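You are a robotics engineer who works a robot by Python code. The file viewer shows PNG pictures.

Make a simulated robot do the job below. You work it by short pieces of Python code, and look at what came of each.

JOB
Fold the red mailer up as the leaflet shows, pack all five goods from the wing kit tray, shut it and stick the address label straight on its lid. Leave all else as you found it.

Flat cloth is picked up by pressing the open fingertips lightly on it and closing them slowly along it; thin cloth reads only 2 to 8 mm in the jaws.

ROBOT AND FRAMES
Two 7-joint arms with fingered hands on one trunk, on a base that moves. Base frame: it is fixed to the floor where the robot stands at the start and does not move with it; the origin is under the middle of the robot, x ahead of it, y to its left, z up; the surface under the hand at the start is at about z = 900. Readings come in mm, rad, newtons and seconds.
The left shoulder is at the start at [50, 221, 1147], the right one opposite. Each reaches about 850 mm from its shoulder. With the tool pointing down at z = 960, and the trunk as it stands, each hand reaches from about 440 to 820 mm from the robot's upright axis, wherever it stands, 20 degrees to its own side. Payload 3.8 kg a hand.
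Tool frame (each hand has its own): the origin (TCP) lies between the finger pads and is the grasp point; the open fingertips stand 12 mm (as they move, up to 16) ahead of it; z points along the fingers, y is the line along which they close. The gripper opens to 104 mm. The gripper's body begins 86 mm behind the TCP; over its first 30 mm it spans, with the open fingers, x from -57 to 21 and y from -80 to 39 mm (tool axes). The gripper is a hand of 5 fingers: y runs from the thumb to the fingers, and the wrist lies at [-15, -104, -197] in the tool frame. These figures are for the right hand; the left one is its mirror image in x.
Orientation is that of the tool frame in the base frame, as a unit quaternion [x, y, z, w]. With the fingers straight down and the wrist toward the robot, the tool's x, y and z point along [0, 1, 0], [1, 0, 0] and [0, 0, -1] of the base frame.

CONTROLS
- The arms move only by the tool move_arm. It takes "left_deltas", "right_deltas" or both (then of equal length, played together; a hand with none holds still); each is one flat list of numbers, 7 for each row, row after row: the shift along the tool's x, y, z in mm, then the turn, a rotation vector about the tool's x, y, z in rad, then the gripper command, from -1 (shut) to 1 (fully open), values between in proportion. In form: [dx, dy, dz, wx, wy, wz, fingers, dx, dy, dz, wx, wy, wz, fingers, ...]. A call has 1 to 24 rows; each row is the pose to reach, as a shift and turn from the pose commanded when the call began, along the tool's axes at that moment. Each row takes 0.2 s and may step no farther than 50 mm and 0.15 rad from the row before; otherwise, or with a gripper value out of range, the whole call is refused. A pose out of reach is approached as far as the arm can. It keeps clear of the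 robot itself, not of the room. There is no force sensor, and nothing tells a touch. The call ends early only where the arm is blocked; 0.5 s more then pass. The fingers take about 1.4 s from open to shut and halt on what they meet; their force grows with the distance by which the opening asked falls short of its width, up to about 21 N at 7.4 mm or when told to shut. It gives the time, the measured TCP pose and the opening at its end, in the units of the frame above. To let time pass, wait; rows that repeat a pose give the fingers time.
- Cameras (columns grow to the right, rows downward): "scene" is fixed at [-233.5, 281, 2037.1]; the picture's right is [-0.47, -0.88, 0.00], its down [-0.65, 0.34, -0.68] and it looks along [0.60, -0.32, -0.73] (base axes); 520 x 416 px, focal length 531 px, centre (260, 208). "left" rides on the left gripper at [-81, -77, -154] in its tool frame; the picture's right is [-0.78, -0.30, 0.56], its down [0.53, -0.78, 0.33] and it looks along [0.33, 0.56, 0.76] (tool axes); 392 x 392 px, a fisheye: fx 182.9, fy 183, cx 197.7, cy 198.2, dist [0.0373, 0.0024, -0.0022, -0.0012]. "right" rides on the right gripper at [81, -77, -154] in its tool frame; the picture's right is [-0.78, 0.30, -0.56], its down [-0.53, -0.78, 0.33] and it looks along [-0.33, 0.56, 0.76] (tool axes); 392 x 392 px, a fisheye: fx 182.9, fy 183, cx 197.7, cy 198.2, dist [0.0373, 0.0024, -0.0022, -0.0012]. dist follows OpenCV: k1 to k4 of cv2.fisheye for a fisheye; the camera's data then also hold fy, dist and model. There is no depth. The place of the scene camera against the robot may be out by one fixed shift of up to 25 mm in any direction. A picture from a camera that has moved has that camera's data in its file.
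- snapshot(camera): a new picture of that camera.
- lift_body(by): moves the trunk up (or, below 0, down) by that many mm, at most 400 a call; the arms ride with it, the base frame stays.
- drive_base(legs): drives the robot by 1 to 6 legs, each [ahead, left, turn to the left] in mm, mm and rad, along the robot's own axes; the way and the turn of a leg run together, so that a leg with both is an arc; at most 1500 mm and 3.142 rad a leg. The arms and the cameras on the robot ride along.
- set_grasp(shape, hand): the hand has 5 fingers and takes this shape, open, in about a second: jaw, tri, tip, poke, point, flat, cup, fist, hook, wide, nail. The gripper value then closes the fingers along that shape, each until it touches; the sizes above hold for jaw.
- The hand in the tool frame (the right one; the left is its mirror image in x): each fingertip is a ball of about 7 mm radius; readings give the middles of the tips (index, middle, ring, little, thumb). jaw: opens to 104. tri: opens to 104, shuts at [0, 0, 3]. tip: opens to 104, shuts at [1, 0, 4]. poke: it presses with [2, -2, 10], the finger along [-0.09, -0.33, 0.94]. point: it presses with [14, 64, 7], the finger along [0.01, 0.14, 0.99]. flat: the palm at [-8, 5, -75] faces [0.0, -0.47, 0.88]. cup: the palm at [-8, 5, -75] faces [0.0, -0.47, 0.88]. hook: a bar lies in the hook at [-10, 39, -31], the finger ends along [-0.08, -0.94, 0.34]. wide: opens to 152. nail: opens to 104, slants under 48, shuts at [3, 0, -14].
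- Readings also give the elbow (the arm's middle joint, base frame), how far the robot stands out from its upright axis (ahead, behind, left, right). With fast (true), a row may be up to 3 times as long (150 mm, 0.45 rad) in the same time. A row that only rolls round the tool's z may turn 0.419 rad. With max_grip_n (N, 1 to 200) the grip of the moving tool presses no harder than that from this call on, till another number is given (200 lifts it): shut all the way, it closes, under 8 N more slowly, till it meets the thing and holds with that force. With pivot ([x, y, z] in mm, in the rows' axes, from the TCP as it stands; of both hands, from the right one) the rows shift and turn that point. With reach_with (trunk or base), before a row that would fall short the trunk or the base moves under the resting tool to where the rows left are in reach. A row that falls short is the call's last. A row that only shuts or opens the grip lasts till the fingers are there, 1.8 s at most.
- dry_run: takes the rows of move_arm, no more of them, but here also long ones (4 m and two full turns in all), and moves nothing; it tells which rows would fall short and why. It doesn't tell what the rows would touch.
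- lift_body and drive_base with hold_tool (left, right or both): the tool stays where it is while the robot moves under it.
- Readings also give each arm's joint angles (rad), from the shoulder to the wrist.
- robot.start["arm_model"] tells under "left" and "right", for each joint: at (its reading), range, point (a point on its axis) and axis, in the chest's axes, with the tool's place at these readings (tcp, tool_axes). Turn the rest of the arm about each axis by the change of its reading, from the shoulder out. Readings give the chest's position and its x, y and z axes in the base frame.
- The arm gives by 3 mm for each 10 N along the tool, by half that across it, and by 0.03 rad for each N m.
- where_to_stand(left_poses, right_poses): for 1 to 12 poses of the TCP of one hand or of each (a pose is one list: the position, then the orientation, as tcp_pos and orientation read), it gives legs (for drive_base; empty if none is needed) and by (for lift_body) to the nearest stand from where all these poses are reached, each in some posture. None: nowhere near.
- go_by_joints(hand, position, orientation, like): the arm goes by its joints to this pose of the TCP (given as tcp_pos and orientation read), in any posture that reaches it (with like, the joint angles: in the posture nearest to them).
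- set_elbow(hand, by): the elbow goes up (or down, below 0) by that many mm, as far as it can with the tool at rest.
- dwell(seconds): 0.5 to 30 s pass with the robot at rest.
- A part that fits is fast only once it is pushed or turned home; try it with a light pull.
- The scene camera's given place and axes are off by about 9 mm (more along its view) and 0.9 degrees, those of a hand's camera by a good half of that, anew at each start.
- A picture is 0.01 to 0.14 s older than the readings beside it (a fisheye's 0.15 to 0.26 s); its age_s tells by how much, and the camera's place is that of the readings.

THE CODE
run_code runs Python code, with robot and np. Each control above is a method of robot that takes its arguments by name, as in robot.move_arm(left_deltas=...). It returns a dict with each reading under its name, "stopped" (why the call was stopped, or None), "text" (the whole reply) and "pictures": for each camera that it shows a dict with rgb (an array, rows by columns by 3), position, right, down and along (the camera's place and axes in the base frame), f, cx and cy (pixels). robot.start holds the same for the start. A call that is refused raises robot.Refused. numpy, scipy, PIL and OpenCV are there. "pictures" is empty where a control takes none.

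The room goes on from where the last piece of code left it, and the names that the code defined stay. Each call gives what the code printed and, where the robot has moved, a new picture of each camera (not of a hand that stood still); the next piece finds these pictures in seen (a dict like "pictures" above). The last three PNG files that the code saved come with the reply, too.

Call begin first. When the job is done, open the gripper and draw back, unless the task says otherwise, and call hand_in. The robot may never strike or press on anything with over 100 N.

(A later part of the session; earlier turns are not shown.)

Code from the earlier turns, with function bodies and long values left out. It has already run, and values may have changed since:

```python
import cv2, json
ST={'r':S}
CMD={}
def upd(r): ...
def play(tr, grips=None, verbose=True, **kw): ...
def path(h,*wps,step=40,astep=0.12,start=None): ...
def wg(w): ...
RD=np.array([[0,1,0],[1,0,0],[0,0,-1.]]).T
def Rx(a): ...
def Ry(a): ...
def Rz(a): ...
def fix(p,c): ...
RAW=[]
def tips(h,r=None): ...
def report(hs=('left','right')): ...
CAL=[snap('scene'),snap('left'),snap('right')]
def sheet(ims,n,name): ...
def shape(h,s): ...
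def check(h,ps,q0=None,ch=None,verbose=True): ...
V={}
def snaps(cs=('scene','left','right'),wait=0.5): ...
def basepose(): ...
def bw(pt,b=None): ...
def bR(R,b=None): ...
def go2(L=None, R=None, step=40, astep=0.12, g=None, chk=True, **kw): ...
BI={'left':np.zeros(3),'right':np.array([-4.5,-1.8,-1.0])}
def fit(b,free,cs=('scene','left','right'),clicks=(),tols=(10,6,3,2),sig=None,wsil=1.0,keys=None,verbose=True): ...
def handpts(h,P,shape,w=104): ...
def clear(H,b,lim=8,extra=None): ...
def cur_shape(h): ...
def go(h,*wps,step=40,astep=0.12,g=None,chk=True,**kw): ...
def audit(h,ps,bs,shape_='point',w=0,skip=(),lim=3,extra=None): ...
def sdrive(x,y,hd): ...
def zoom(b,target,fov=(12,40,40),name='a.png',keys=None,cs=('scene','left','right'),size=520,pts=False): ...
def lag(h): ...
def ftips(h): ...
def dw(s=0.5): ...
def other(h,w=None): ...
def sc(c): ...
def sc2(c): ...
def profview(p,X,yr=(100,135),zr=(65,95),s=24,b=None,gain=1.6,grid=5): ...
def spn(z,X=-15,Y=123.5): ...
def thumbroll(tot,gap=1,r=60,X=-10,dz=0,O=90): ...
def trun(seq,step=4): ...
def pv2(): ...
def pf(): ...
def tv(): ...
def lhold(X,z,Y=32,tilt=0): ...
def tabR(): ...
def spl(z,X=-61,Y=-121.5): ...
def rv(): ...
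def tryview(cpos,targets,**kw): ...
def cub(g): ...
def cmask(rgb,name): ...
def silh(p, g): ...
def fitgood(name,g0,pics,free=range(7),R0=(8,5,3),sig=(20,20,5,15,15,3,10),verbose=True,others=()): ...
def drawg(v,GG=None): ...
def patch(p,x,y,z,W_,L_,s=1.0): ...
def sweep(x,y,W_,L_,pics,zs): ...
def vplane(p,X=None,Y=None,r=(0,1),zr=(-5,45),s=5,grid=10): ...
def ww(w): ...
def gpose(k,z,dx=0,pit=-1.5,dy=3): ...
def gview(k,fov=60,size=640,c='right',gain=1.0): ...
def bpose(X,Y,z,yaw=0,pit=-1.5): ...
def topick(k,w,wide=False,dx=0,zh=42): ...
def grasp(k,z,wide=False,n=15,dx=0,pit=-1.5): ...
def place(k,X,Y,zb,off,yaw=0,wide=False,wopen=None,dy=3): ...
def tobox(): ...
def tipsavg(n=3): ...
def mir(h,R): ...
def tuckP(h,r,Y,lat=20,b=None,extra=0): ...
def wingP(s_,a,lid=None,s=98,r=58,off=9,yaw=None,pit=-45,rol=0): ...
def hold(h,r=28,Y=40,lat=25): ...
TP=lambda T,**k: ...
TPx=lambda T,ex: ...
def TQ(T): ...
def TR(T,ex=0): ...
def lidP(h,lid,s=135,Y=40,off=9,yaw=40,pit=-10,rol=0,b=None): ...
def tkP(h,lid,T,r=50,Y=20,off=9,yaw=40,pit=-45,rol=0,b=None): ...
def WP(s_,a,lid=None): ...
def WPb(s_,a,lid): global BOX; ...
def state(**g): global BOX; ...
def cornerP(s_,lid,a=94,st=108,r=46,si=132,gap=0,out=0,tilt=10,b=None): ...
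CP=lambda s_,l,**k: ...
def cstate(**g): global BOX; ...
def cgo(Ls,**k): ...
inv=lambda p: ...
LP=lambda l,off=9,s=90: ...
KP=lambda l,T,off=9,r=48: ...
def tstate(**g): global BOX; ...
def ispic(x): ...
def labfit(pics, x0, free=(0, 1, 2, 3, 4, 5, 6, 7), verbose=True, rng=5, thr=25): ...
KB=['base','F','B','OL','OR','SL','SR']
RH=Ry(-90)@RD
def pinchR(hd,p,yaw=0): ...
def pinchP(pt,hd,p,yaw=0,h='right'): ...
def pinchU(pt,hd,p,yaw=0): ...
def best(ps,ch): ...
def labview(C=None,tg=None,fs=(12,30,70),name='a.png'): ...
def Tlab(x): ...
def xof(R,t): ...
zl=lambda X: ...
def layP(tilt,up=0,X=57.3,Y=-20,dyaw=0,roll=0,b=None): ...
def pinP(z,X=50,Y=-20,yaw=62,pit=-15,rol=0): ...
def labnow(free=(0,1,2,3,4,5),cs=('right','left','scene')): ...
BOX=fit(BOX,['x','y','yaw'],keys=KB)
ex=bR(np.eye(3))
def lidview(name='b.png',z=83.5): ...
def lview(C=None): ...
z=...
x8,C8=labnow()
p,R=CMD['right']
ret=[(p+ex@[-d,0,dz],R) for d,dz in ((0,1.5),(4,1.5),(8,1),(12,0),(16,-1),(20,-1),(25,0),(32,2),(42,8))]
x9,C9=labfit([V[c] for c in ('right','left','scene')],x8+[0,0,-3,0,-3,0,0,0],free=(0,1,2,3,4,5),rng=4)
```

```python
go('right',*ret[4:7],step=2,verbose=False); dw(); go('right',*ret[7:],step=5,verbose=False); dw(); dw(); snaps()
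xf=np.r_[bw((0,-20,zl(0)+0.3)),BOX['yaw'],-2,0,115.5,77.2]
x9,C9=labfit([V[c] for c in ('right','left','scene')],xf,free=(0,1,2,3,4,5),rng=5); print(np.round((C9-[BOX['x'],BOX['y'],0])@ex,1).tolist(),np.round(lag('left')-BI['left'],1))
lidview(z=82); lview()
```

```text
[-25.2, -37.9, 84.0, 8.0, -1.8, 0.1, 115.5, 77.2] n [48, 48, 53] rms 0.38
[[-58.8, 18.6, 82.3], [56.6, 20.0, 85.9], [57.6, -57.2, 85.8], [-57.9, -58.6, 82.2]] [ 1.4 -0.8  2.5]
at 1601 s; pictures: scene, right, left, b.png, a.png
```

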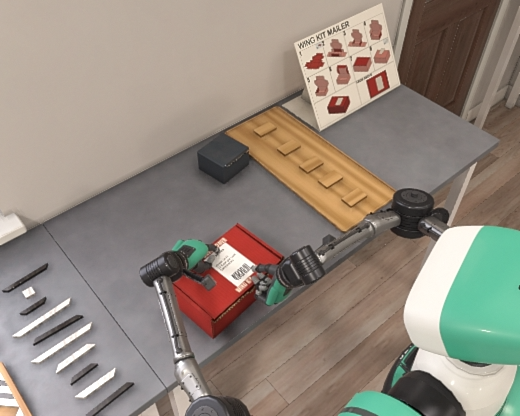

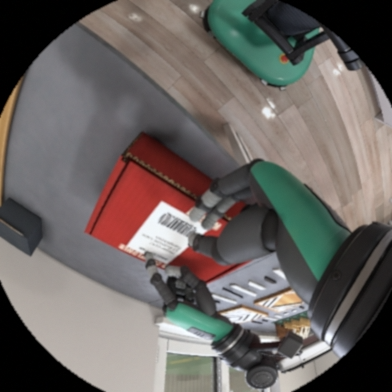

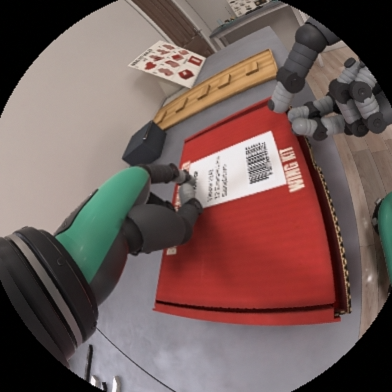

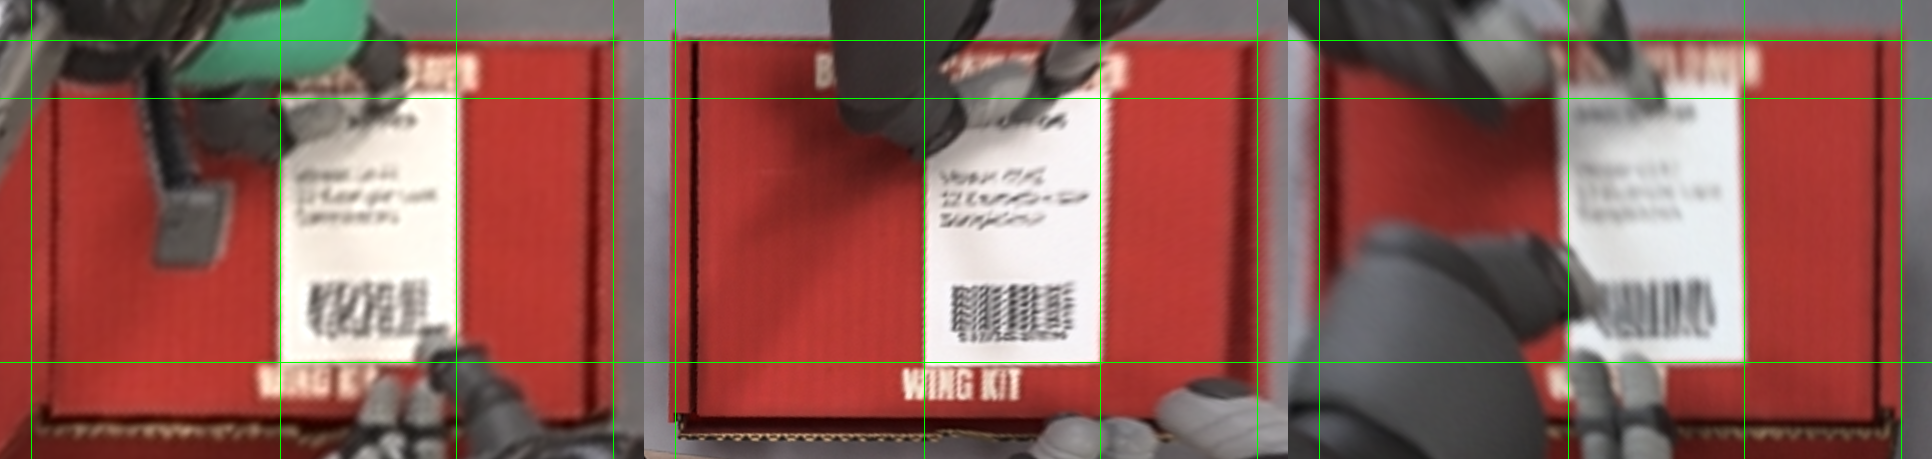

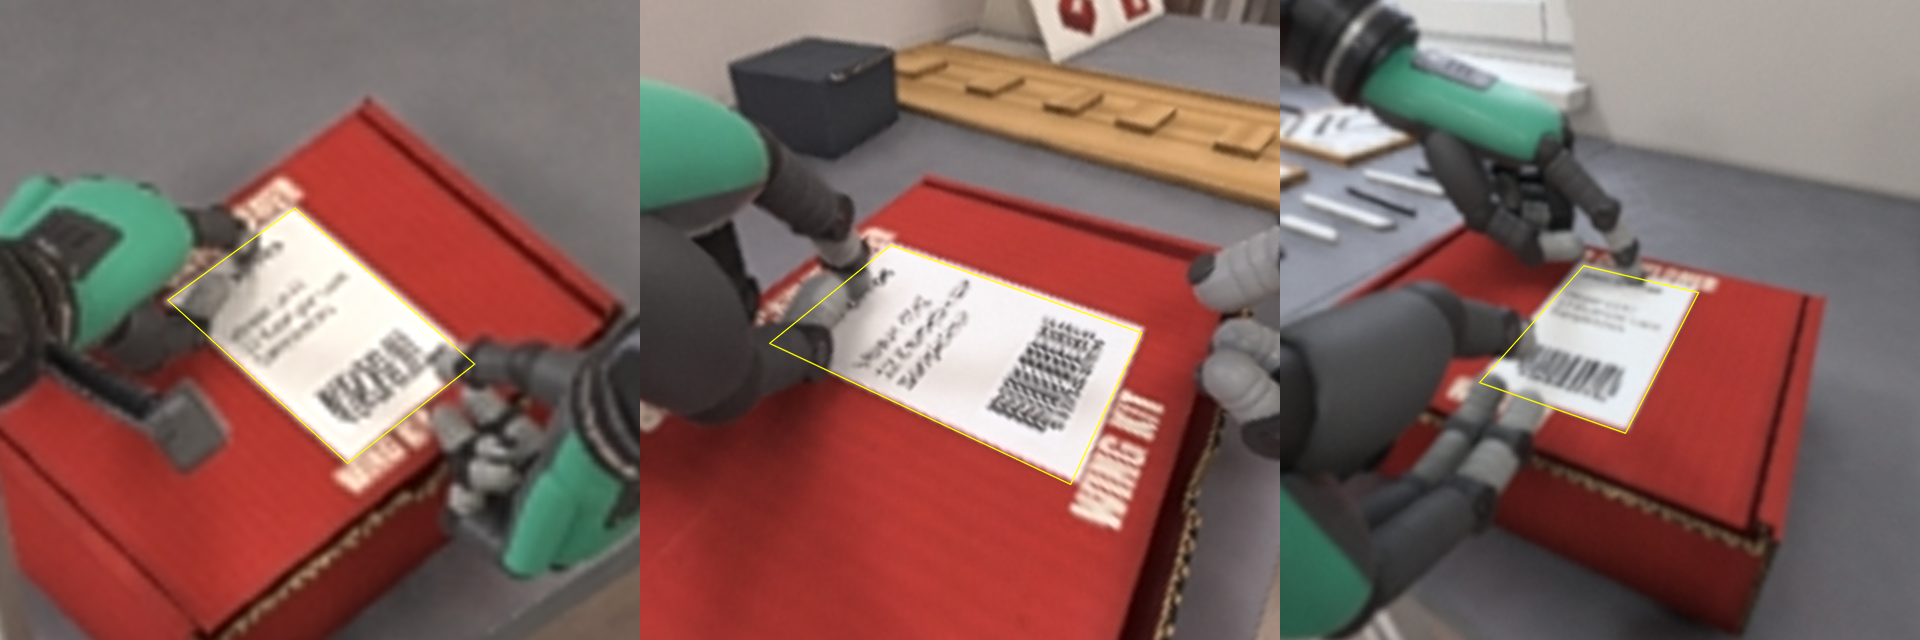

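```python
p,R=CMD['right']
Wr=[(p+ex@[0,-30,50],R),(p+ex@[20,-190,90],R)]
tr=path('right',*Wr,step=15); ok,_=check('right',tr); audit('right',tr,[BOX]*len(tr),'tri',9,extra=other('right'),lim=8); assert ok
go('right',*Wr,step=25)
def dab(X,Y,depth=0.5,first=False):
    PP=lambda z:pinP(z,X,Y,70,-10)
    if not first:
        p,R=CMD['left']; go('left',(p+[0,0,14],R),step=7,verbose=False); go('left',PP(zl(X)+15),step=20,verbose=False)
        go('left',PP(zl(X)+8),step=7,verbose=False); e0=lag('left')[2]
    else: e0=BI['left'][2]
    go('left',PP(zl(X)+4),PP(zl(X)+depth),step=4,verbose=False); upd(robot.dwell(seconds=1.0))
    e=lag('left')[2]; print((X,Y),'push %.1f'%(e-e0),'tip z %.1f'%tips('left')[0][2])
go('left',pinP(84,46,-20,70,-10),step=3,verbose=False); upd(robot.dwell(seconds=1.0)); print(np.round(lag('left')-BI['left'],1))
for X in (28,9,-9,-28,-47): dab(X,-20)
p,R=CMD['left']; go('left',(p+[0,0,16],R),step=7,verbose=False); dw(); snaps()
x9,C9=labfit([V[c] for c in ('right','left','scene')],x9,free=(0,1,2,3,4,5),rng=4); print(np.round((C9-[BOX['x'],BOX['y'],0])@ex,1).tolist())
lview()
```

```text
check right True margin,joint,row (0.28, 6, 3) q end [1.4, 0.97, -1.04, 2.11, 1.16, -1.61, -2.11]
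  audit right {}
right p [-68.3, -237.2, 213.2] err [-1.5, -0.5, -0.3] rerr [0.0, -0.003, 0.0] w 8.2 q [1.4, 0.98, -1.05, 2.12, 1.16, -1.61, -2.1] el [-344.0, -527.0, 273.0]
[ 1.5 -0.3  3.3]
(28, -20) push 4.4 tip z 88.0
(9, -20) push 3.4 tip z 87.8
(-9, -20) push 6.6 tip z 87.7
(-28, -20) push 4.0 tip z 86.5
(-47, -20) push 3.7 tip z 84.9
[-24.1, -37.5, 81.7, 8.2, -0.5, 1.3, 115.5, 77.2] n [0, 24, 47] rms 0.33
[[-57.9, 18.6, 82.1], [57.6, 20.5, 83.0], [58.8, -56.7, 81.3], [-56.6, -58.5, 80.4]]
at 1633 s; pictures: scene, right, left, a.png
```

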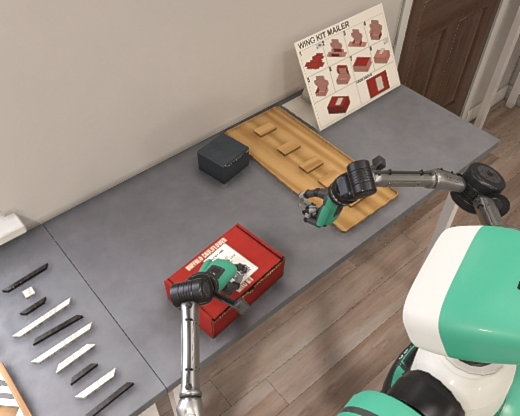

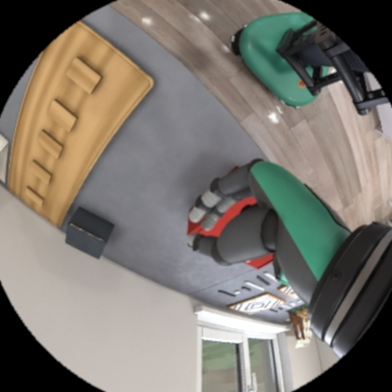

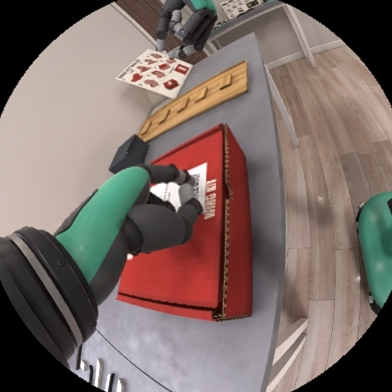

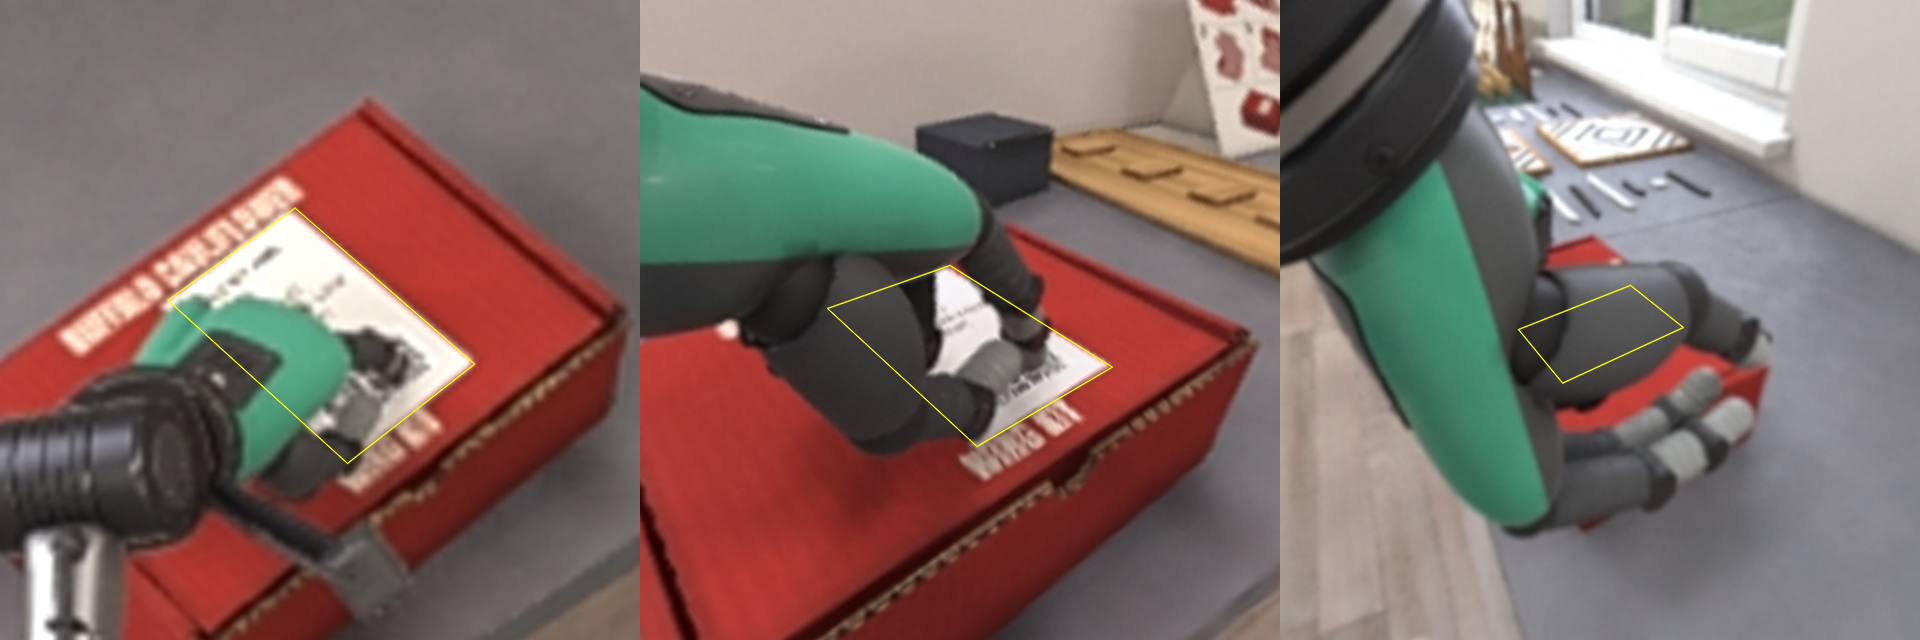

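```python
pts=[(-47,9),(-17,9),(17,9),(47,9),(47,-48),(17,-48),(-17,-48),(-47,-48)]
audit('left',[pinP(zl(X)+4.5,X,Y,70,-10) for X,Y in pts],[BOX]*8,'point',0,skip=('index-lid',),extra=other('left'))
for X,Y in pts: dab(X,Y)
p,R=CMD['left']; go('left',(p+[0,0,20],R),step=7,verbose=False); go('left',pinP(150,20,70,70,-10),step=25); dw(); dw(); snaps()
x9,C9=labfit([V[c] for c in ('left','scene')],x9,free=(0,1,2,3,4,5),rng=4); print(np.round((C9-[BOX['x'],BOX['y'],0])@ex,1).tolist())
b=fit(BOX,['x','y','yaw'],keys=KB,cs=('left','scene'))
lview(); lidview(z=82.5)
```

```text
audit left {}
(-47, 9) push 3.4 tip z 84.4
(-17, 9) push 1.8 tip z 85.2
(17, 9) push 3.5 tip z 86.9
(47, 9) push 4.5 tip z 87.5
(47, -48) push 2.5 tip z 88.5
(17, -48) push 2.8 tip z 86.7
(-17, -48) push 3.2 tip z 86.8
(-47, -48) push 4.3 tip z 85.6
left p [-31.2, 115.4, 139.4] err [0.5, 0.3, 0.4] rerr [0.002, -0.0, 0.002] w 95.8 q [1.26, 0.68, -0.87, 1.27, 1.71, -1.29, -0.8] el [-394.0, 311.0, 228.0]
[-25.3, -36.2, 83.8, 7.6, -0.1, -0.3, 115.5, 77.2] n [64, 64] rms 0.22
[[-58.5, 20.7, 83.5], [57.0, 21.4, 83.7], [57.5, -55.8, 84.1], [-58.0, -56.5, 83.9]]
{'x': -27.1, 'y': -18.5, 'yaw': 7.2} {'left': (290, 455), 'scene': (204, 1438)}
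at 1679 s; pictures: scene, left, a.png, b.png
```

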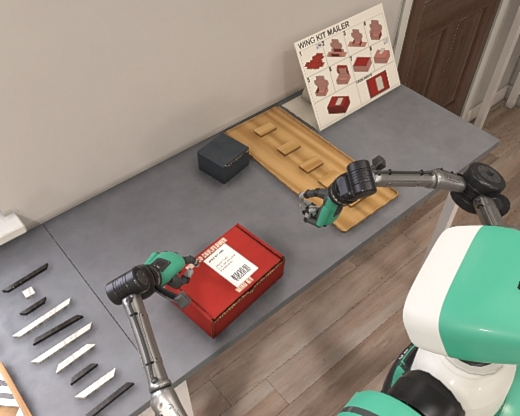

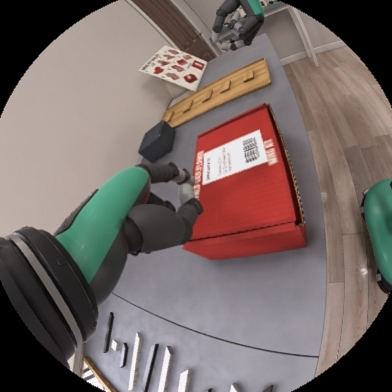

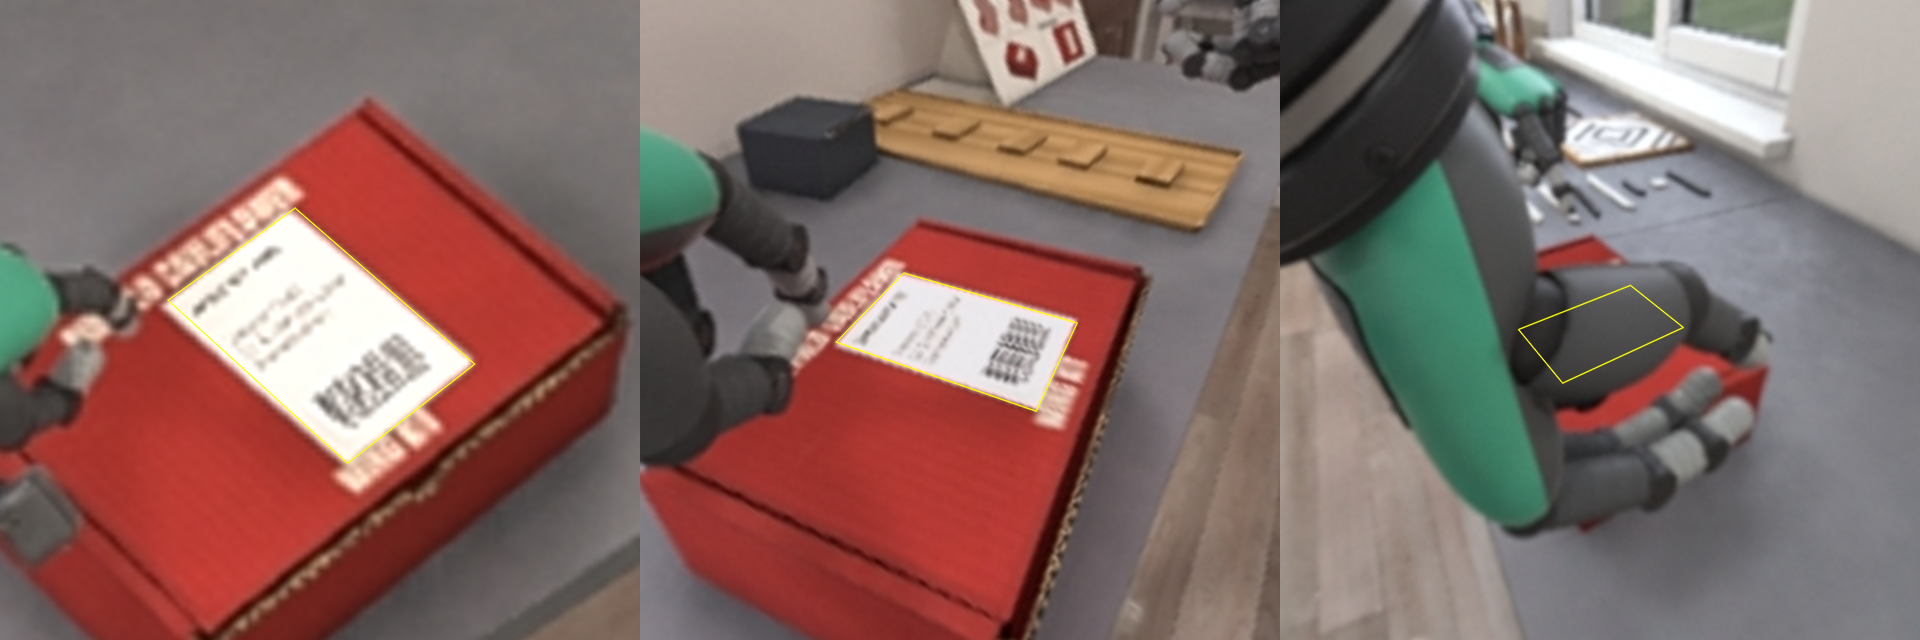

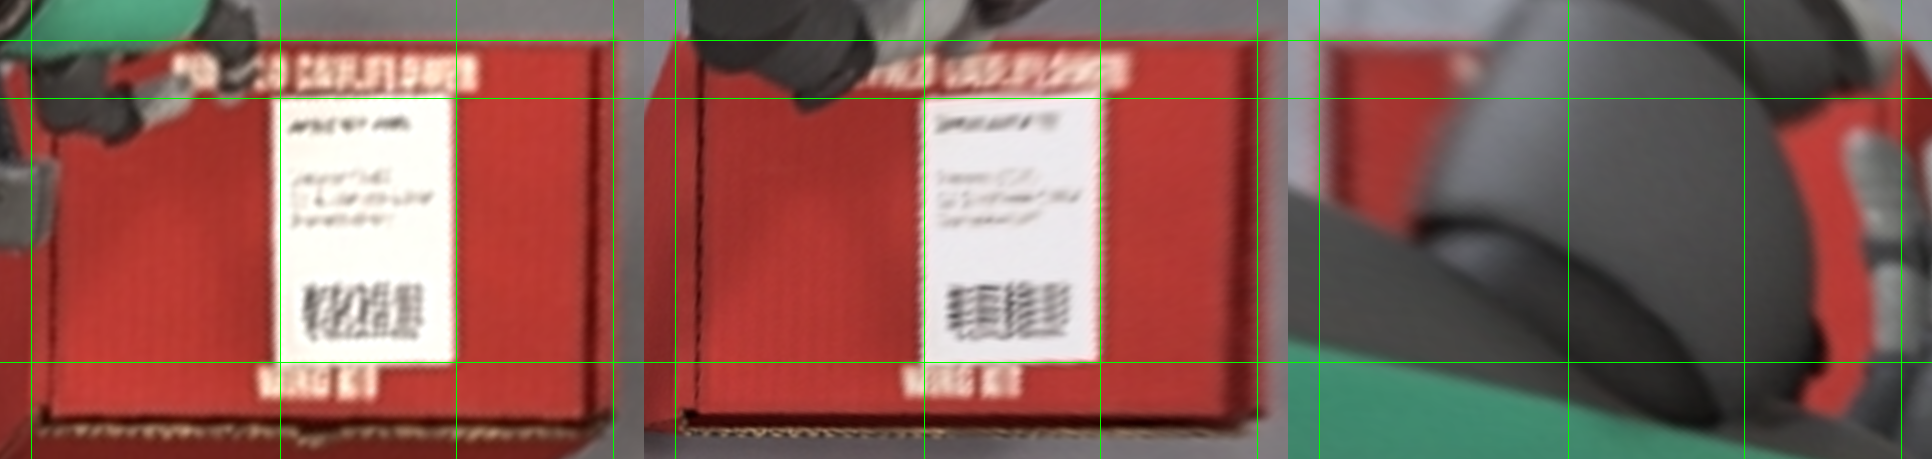

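```python
SC=[fix(p,'scene') for p in RAW if p['name']=='scene'][-5:]
print([np.round(p['position'],1).tolist() for p in SC])
ims=[cv2.resize(p['rgb'][225:315,185:275],(630,630),interpolation=cv2.INTER_CUBIC) for p in SC[-3:]]
for im in ims:
    for k in range(0,630,70): cv2.line(im,(k,0),(k,630),(0,255,0),1); cv2.line(im,(0,k),(630,k),(0,255,0),1)
sheet(ims,3,'a.png')
def shift(a,b,box):
    x0,y0,x1,y1=box; A=a['rgb'][y0:y1,x0:x1,1].astype(np.float32); B=b['rgb'][y0:y1,x0:x1,1].astype(np.float32)
    w=np.eye(2,3,dtype=np.float32); cc,w=cv2.findTransformECC(A,B,w,cv2.MOTION_TRANSLATION,(3,60,1e-5),None,1); return np.round(w[:,2],2).tolist(),round(cc,2)
for i in (-3,-2):
    print(i,'label right edge',shift(SC[i],SC[-1],(228,240,250,262)),'text back',shift(SC[i],SC[-1],(214,232,228,243)),'box corner',shift(SC[i],SC[-1],(226,218,250,236)))
for p in SC[-3:]:
    labfit([p],np.r_[x9[:2],83.5,7.5,-1,0,115.5,77.2],free=(0,1,3),rng=3)
```

```text
[[-666.6, 425.5, 1147.6], [-666.6, 425.5, 1147.6], [-666.6, 425.5, 1147.6], [-666.6, 425.5, 1147.6], [-666.6, 425.5, 1147.6]]
-3 label right edge ([-0.3400000035762787, 0.7699999809265137], 0.99) text back ([-0.12999999523162842, -0.029999999329447746], 0.98) box corner ([0.03999999910593033, -0.009999999776482582], 1.0)
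-2 label right edge ([-0.029999999329447746, -0.03999999910593033], 0.99) text back ([0.009999999776482582, -0.029999999329447746], 1.0) box corner ([0.009999999776482582, -0.03999999910593033], 1.0)
[-24.3, -38.2, 83.5, 7.6, -1.0, 0.0, 115.5, 77.2] n [53] rms 0.44
[-25.6, -36.4, 83.5, 8.1, -1.0, 0.0, 115.5, 77.2] n [45] rms 0.19
[-25.7, -36.0, 83.5, 8.1, -1.0, 0.0, 115.5, 77.2] n [64] rms 0.20
at 1679 s; pictures: a.png
```

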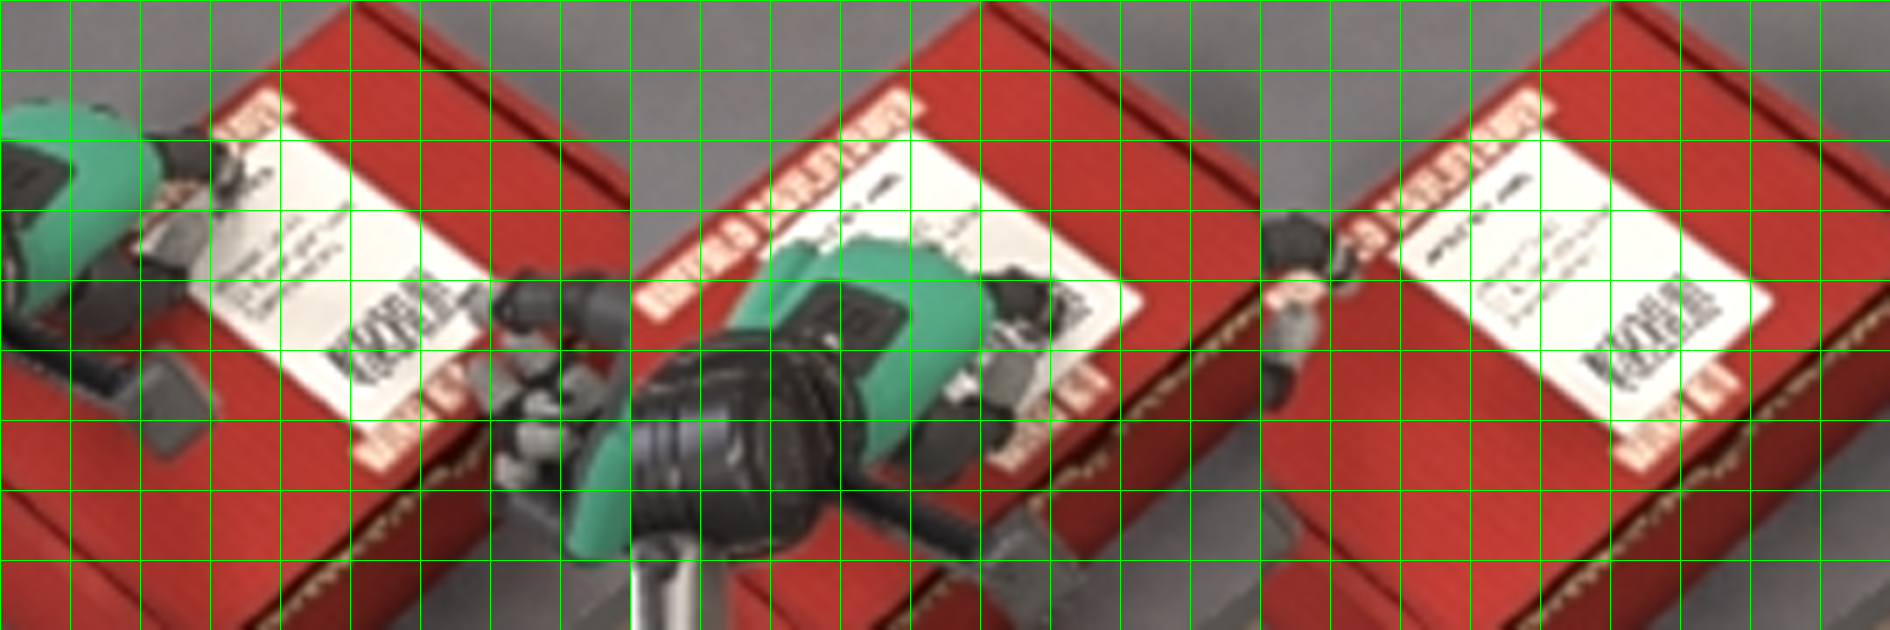

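```python
S0=V['scene']
PP=lambda X,Y,z:pinP(z,X,Y,70,-10)
go('left',PP(-20,-5,zl(-20)+20),step=25,verbose=False); go('left',PP(-20,-5,zl(-20)+8),step=6,verbose=False); e0=lag('left')
go('left',PP(-20,-5,zl(-20)+3),step=3,verbose=False); dw(); print(np.round(lag('left')-e0,1))
go('left',PP(-20,-12,zl(-20)+3),step=1.5,verbose=False); dw(); print(np.round(lag('left')-e0,1),np.round((tips('left')[0]-[BOX['x'],BOX['y'],0])@ex,1))
go('left',PP(-20,-12,zl(-20)+20),step=6,verbose=False); go('left',pinP(150,20,70,70,-10),step=25); dw(); dw(); snaps()
S1=V['scene']
print('label',shift(S0,S1,(228,240,250,262)),'barcode',shift(S0,S1,(228,262,252,282)),'text back',shift(S0,S1,(214,232,228,243)),'box corner',shift(S0,S1,(226,218,250,236)),'front',shift(S0,S1,(255,255,290,290)))
lview()
```

```text
[-0.5 -0.4  1.4]
[-0.3 -0.2  2. ] [-17.9 -12.9  88.3]
left p [-30.1, 114.7, 136.3] err [1.7, -0.4, -2.7] rerr [0.002, -0.0, 0.002] w 0.1 q [1.26, 0.68, -0.88, 1.26, 1.71, -1.28, -0.8] el [-393.0, 311.0, 230.0]
label ([-0.019999999552965164, -0.009999999776482582], 1.0) barcode ([0.0, -0.0], 1.0) text back ([-0.009999999776482582, -0.0], 1.0) box corner ([0.009999999776482582, -0.019999999552965164], 1.0) front ([-0.0, -0.019999999552965164], 1.0)
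at 1689 s; pictures: scene, left, a.png
```

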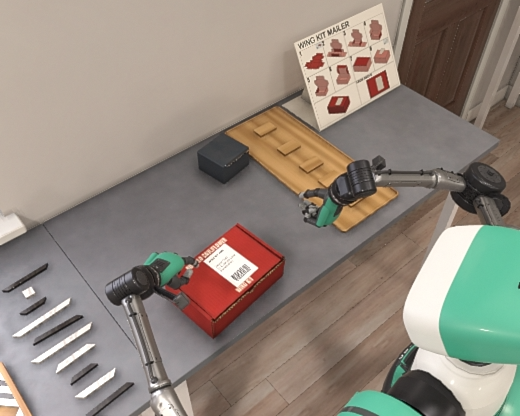

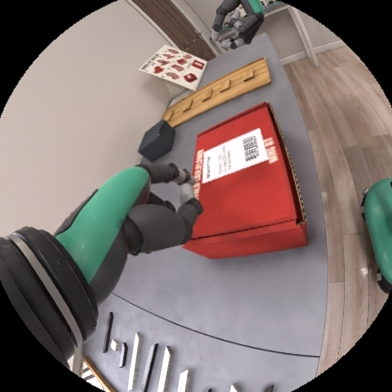

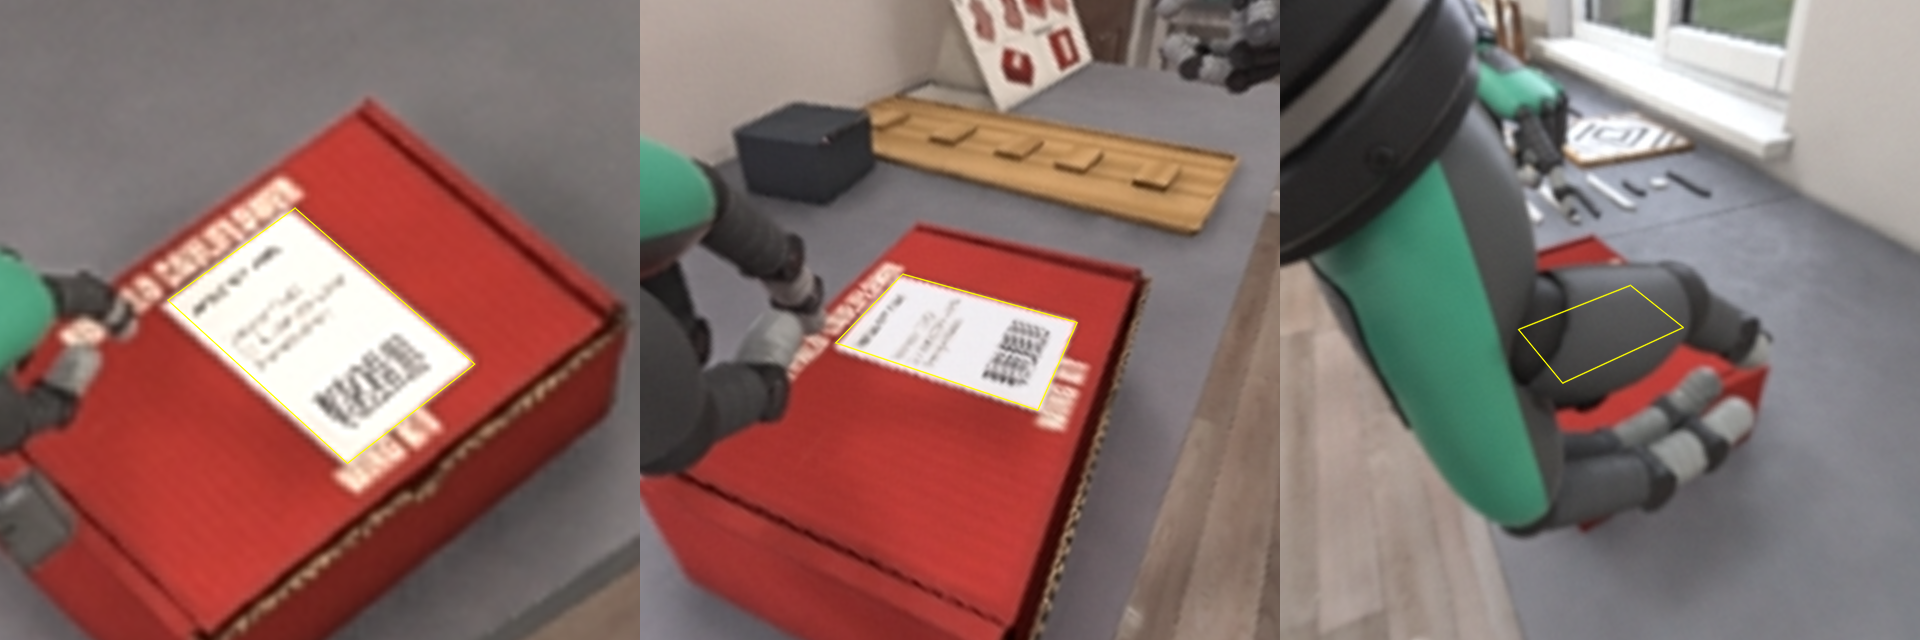

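```python
S0=V['scene']
go('left',PP(-20,-5,zl(-20)+20),step=25,verbose=False); go('left',PP(-20,-5,zl(-20)+8),step=6,verbose=False); dw(); e0=lag('left')
for d in (3,1.5,0,-1.5):
    go('left',PP(-20,-5,zl(-20)+d),step=3,verbose=False); dw(); e=lag('left')-e0; print(d,np.round(e,1),round(tips('left')[0][2],1))
    if e[2]>2.4 and tips('left')[0][2]<87: break
go('left',PP(-20,-13,zl(-20)+d),step=1.5,verbose=False); dw(); print(np.round(lag('left')-e0,1),np.round((tips('left')[0]-[BOX['x'],BOX['y'],0])@ex,1))
go('left',PP(-20,-13,zl(-20)+20),step=6,verbose=False); go('left',pinP(150,20,70,70,-10),step=25); dw(); dw(); snaps()
S1=V['scene']
print('label',shift(S0,S1,(228,240,250,262)),'barcode',shift(S0,S1,(228,262,252,282)),'text back',shift(S0,S1,(214,232,228,243)),'box corner',shift(S0,S1,(226,218,250,236)),'front',shift(S0,S1,(255,255,290,290)))
lview()
```

```text
3 [1.  0.5 2.6] 85.7
[0.8 1.1 2.3] [-19.6 -12.9  86.7]
left p [-30.1, 113.2, 138.8] err [1.7, -1.9, -0.2] rerr [0.004, -0.002, 0.002] w 0.1 q [1.27, 0.69, -0.89, 1.27, 1.72, -1.28, -0.79] el [-394.0, 309.0, 233.0]
label ([0.029999999329447746, -0.019999999552965164], 1.0) barcode ([0.0, 0.009999999776482582], 1.0) text back ([0.029999999329447746, -0.009999999776482582], 1.0) box corner ([0.019999999552965164, -0.009999999776482582], 1.0) front ([0.0, 0.0], 1.0)
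at 1701 s; pictures: scene, a.png
```

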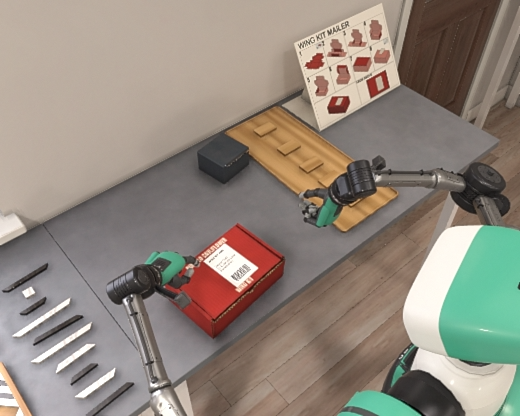

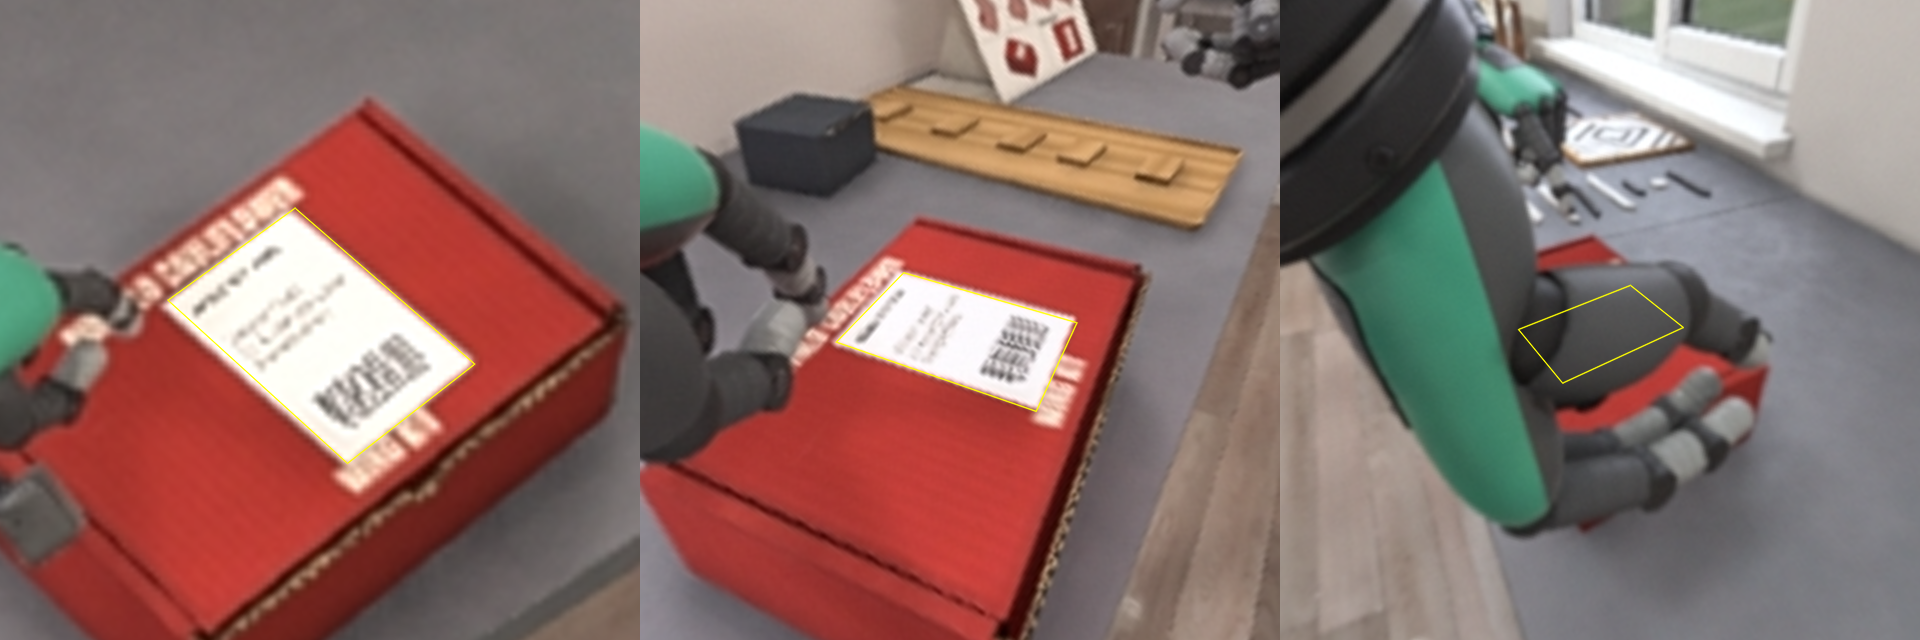

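```python
BI['left']=np.zeros(3); BI['right']=np.zeros(3)
Rs=lambda h:bR(mir(h,Rz(62)@Ry(-45)@RD))
Wr=[(bw((0,-270,260)),Rz(10)@Ry(35)@Rx(-90)@RH),(bw((10,-240,220)),Rs('right')),(bw((20,-215,125)),Rs('right'))]
Wl=[(bw((10,200,190)),Rs('left')),(bw((20,215,125)),Rs('left'))]
for h,W_ in (('right',Wr),('left',Wl)):
    tr=path(h,*W_,step=15); ok,_=check(h,tr); audit(h,tr,[BOX]*len(tr),cur_shape(h),10,extra=other(h),lim=10); assert ok
go('right',*Wr,step=30); go('left',*Wl,step=30); dw(); dw(); snaps()
b=fit(BOX,['x','y','yaw','F','B','OL','OR'],keys=KB,sig={'F':4,'B':4,'OL':4,'OR':4})
zoom(None,bw((-10,0,50)),(13,55,55),'a.png',size=640)
zoom(b,bw((-10,0,50)),(13,55,55),'b.png',size=640,keys=KB)
```

```text
check right True margin,joint,row (0.43, 4, 0) q end [0.85, 0.82, -0.61, 1.29, 2.3, -0.95, -1.32]
  audit right {}
  check left True margin,joint,row (0.63, 5, 10) q end [0.78, 0.81, -0.46, 1.25, 2.24, -1.05, -1.32]
  audit left {}
right p [20.9, -229.7, 121.8] err [1.0, -0.2, -3.2] rerr [0.003, 0.001, 0.001] w 8.2 q [0.84, 0.82, -0.6, 1.29, 2.29, -0.95, -1.32] el [-359.0, -505.0, 166.0]
left p [-32.2, 195.3, 122.3] err [2.0, -1.8, -2.7] rerr [0.001, 0.001, 0.004] w 0.1 q [0.78, 0.8, -0.44, 1.25, 2.22, -1.06, -1.31] el [-467.0, 331.0, 159.0]
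{'x': -27.9, 'y': -15.3, 'yaw': 6.8, 'F': 85.6, 'B': 87.8, 'OL': 88.9, 'OR': 86.0} {'scene': (217, 1426), 'left': (272, 363), 'right': (187, 275)}
at 1712 s; pictures: scene, right, left, a.png, b.png
```

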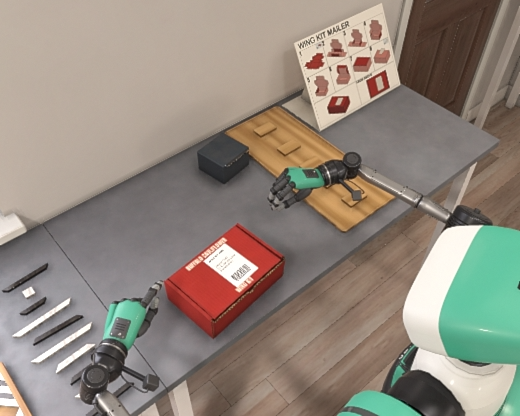

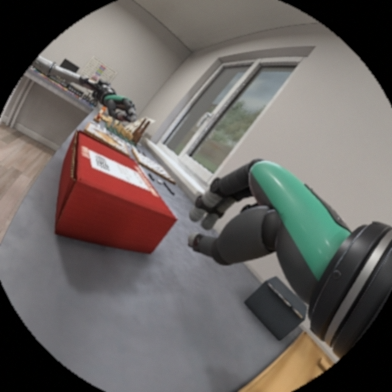

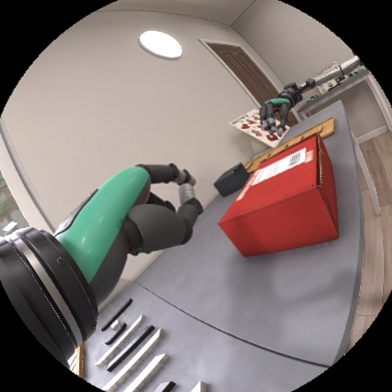

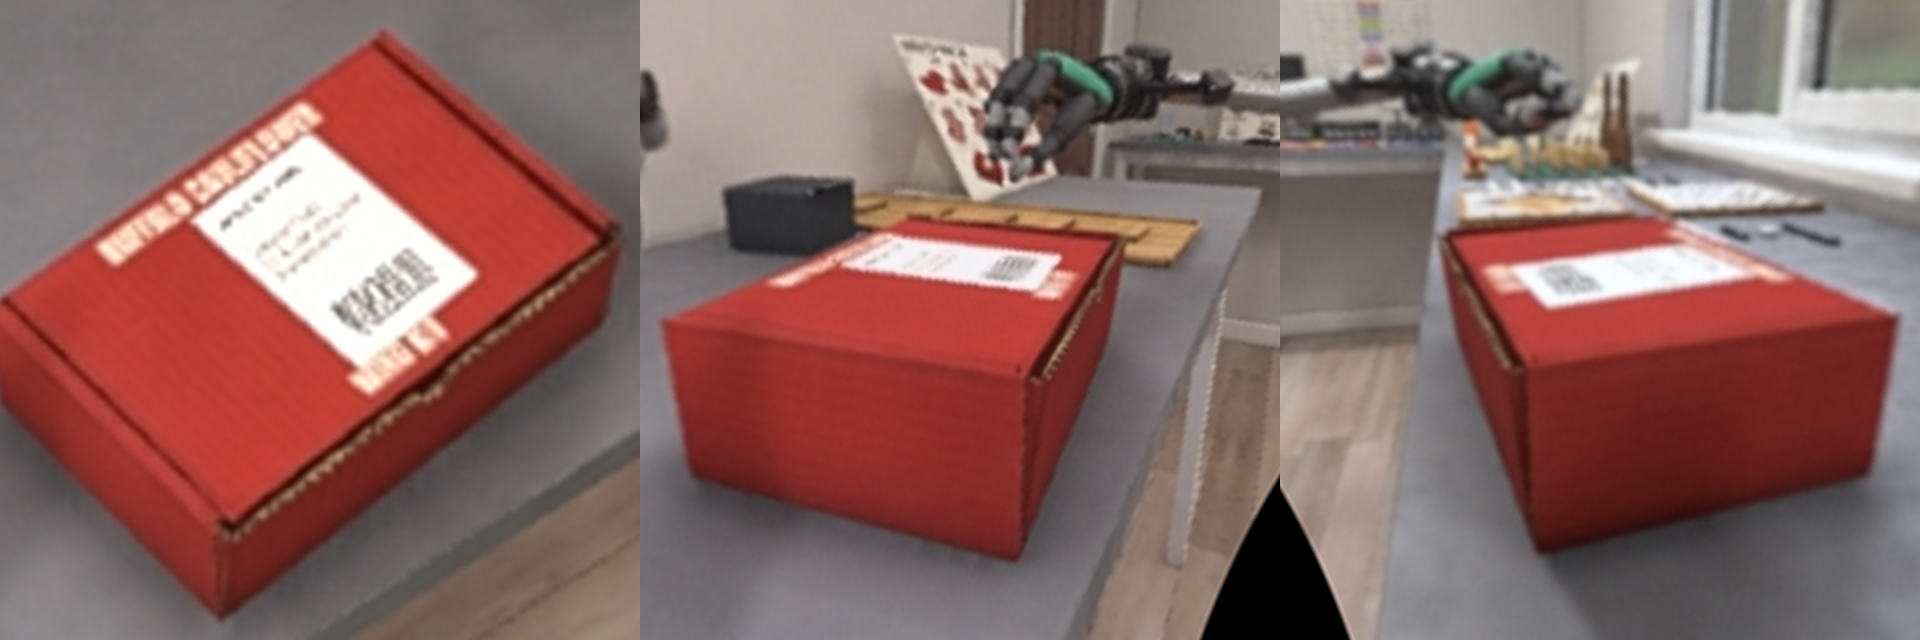

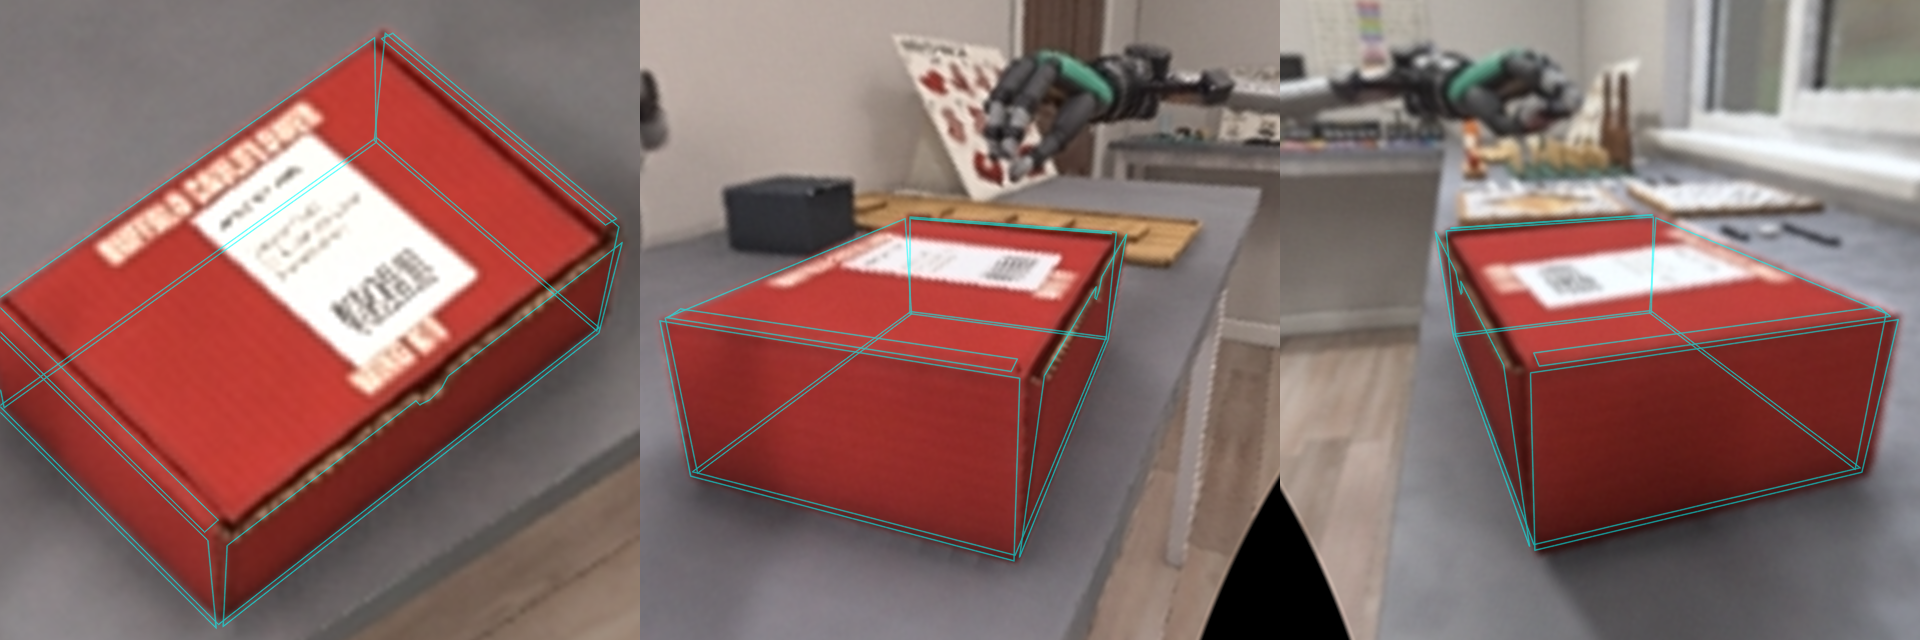

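```python
Wr=[(bw((-30,-280,290)),Rs('right'))]; Wl=[(bw((-30,280,290)),Rs('left'))]
go2(Wl,Wr,step=30); shape('left','jaw'); shape('right','jaw')
bx,by,bh=basepose(); sdrive(bx-110,by,bh)
snaps(); S0=V['scene']; upd(robot.dwell(seconds=20)); snaps(); S1=V['scene']
print('label',shift(S0,S1,(228,240,250,262)),'barcode',shift(S0,S1,(228,262,252,282)),'front',shift(S0,S1,(255,255,290,290)))
st=CAL[0]
for nm,bx_ in (('dispenser',(194,140,230,186)),('tray near',(325,205,365,236)),('leaflet',(292,5,400,100)),('slats',(0,255,60,345))):
    try: print(nm,shift(st,S1,bx_))
    except Exception as e: print(nm,'n/a')
sheet([cv2.resize(p['rgb'],(936,749),interpolation=cv2.INTER_CUBIC) for p in (st,S1)],2,'a.png'); report()
```

```text
left p [-91.5, 254.8, 291.7] err [0.6, -0.5, 1.7] rerr [0.005, 0.002, 0.006] w 0.1 q [0.94, 1.06, -0.35, 1.4, 2.29, -1.19, -1.0] el [-498.0, 377.0, 225.0]
right p [-18.9, -301.1, 290.2] err [2.6, -0.8, 0.2] rerr [0.003, -0.001, -0.0] w 8.2 q [1.02, 1.08, -0.53, 1.45, 2.36, -1.07, -1.01] el [-386.0, -558.0, 237.0]
base [-712.9 -105.5    6.5]
label ([-0.009999999776482582, -0.009999999776482582], 1.0) barcode ([0.0, -0.0], 1.0) front ([0.009999999776482582, -0.009999999776482582], 1.0)
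dispenser ([3.7799999713897705, 0.5699999928474426], 0.35)
tray near n/a
leaflet ([0.029999999329447746, -0.05999999865889549], 0.88)
slats ([0.0, -0.07000000029802322], 0.87)
left p [-198.2, 252.7, 291.2] err [-0.5, 0.0, 0.3] rerr [0.0, 0.0, 0.0] w 101.5 q [0.94, 1.06, -0.35, 1.4, 2.29, -1.19, -1.0] el [-604.0, 375.0, 224.0]
right p [-126.2, -301.6, 290.1] err [-0.5, 0.0, 0.3] rerr [-0.001, -0.002, -0.001] w 96.8 q [1.02, 1.08, -0.53, 1.45, 2.36, -1.08, -1.01] el [-491.0, -558.0, 235.0]
at 1742 s; pictures: scene, right, left, a.png
```

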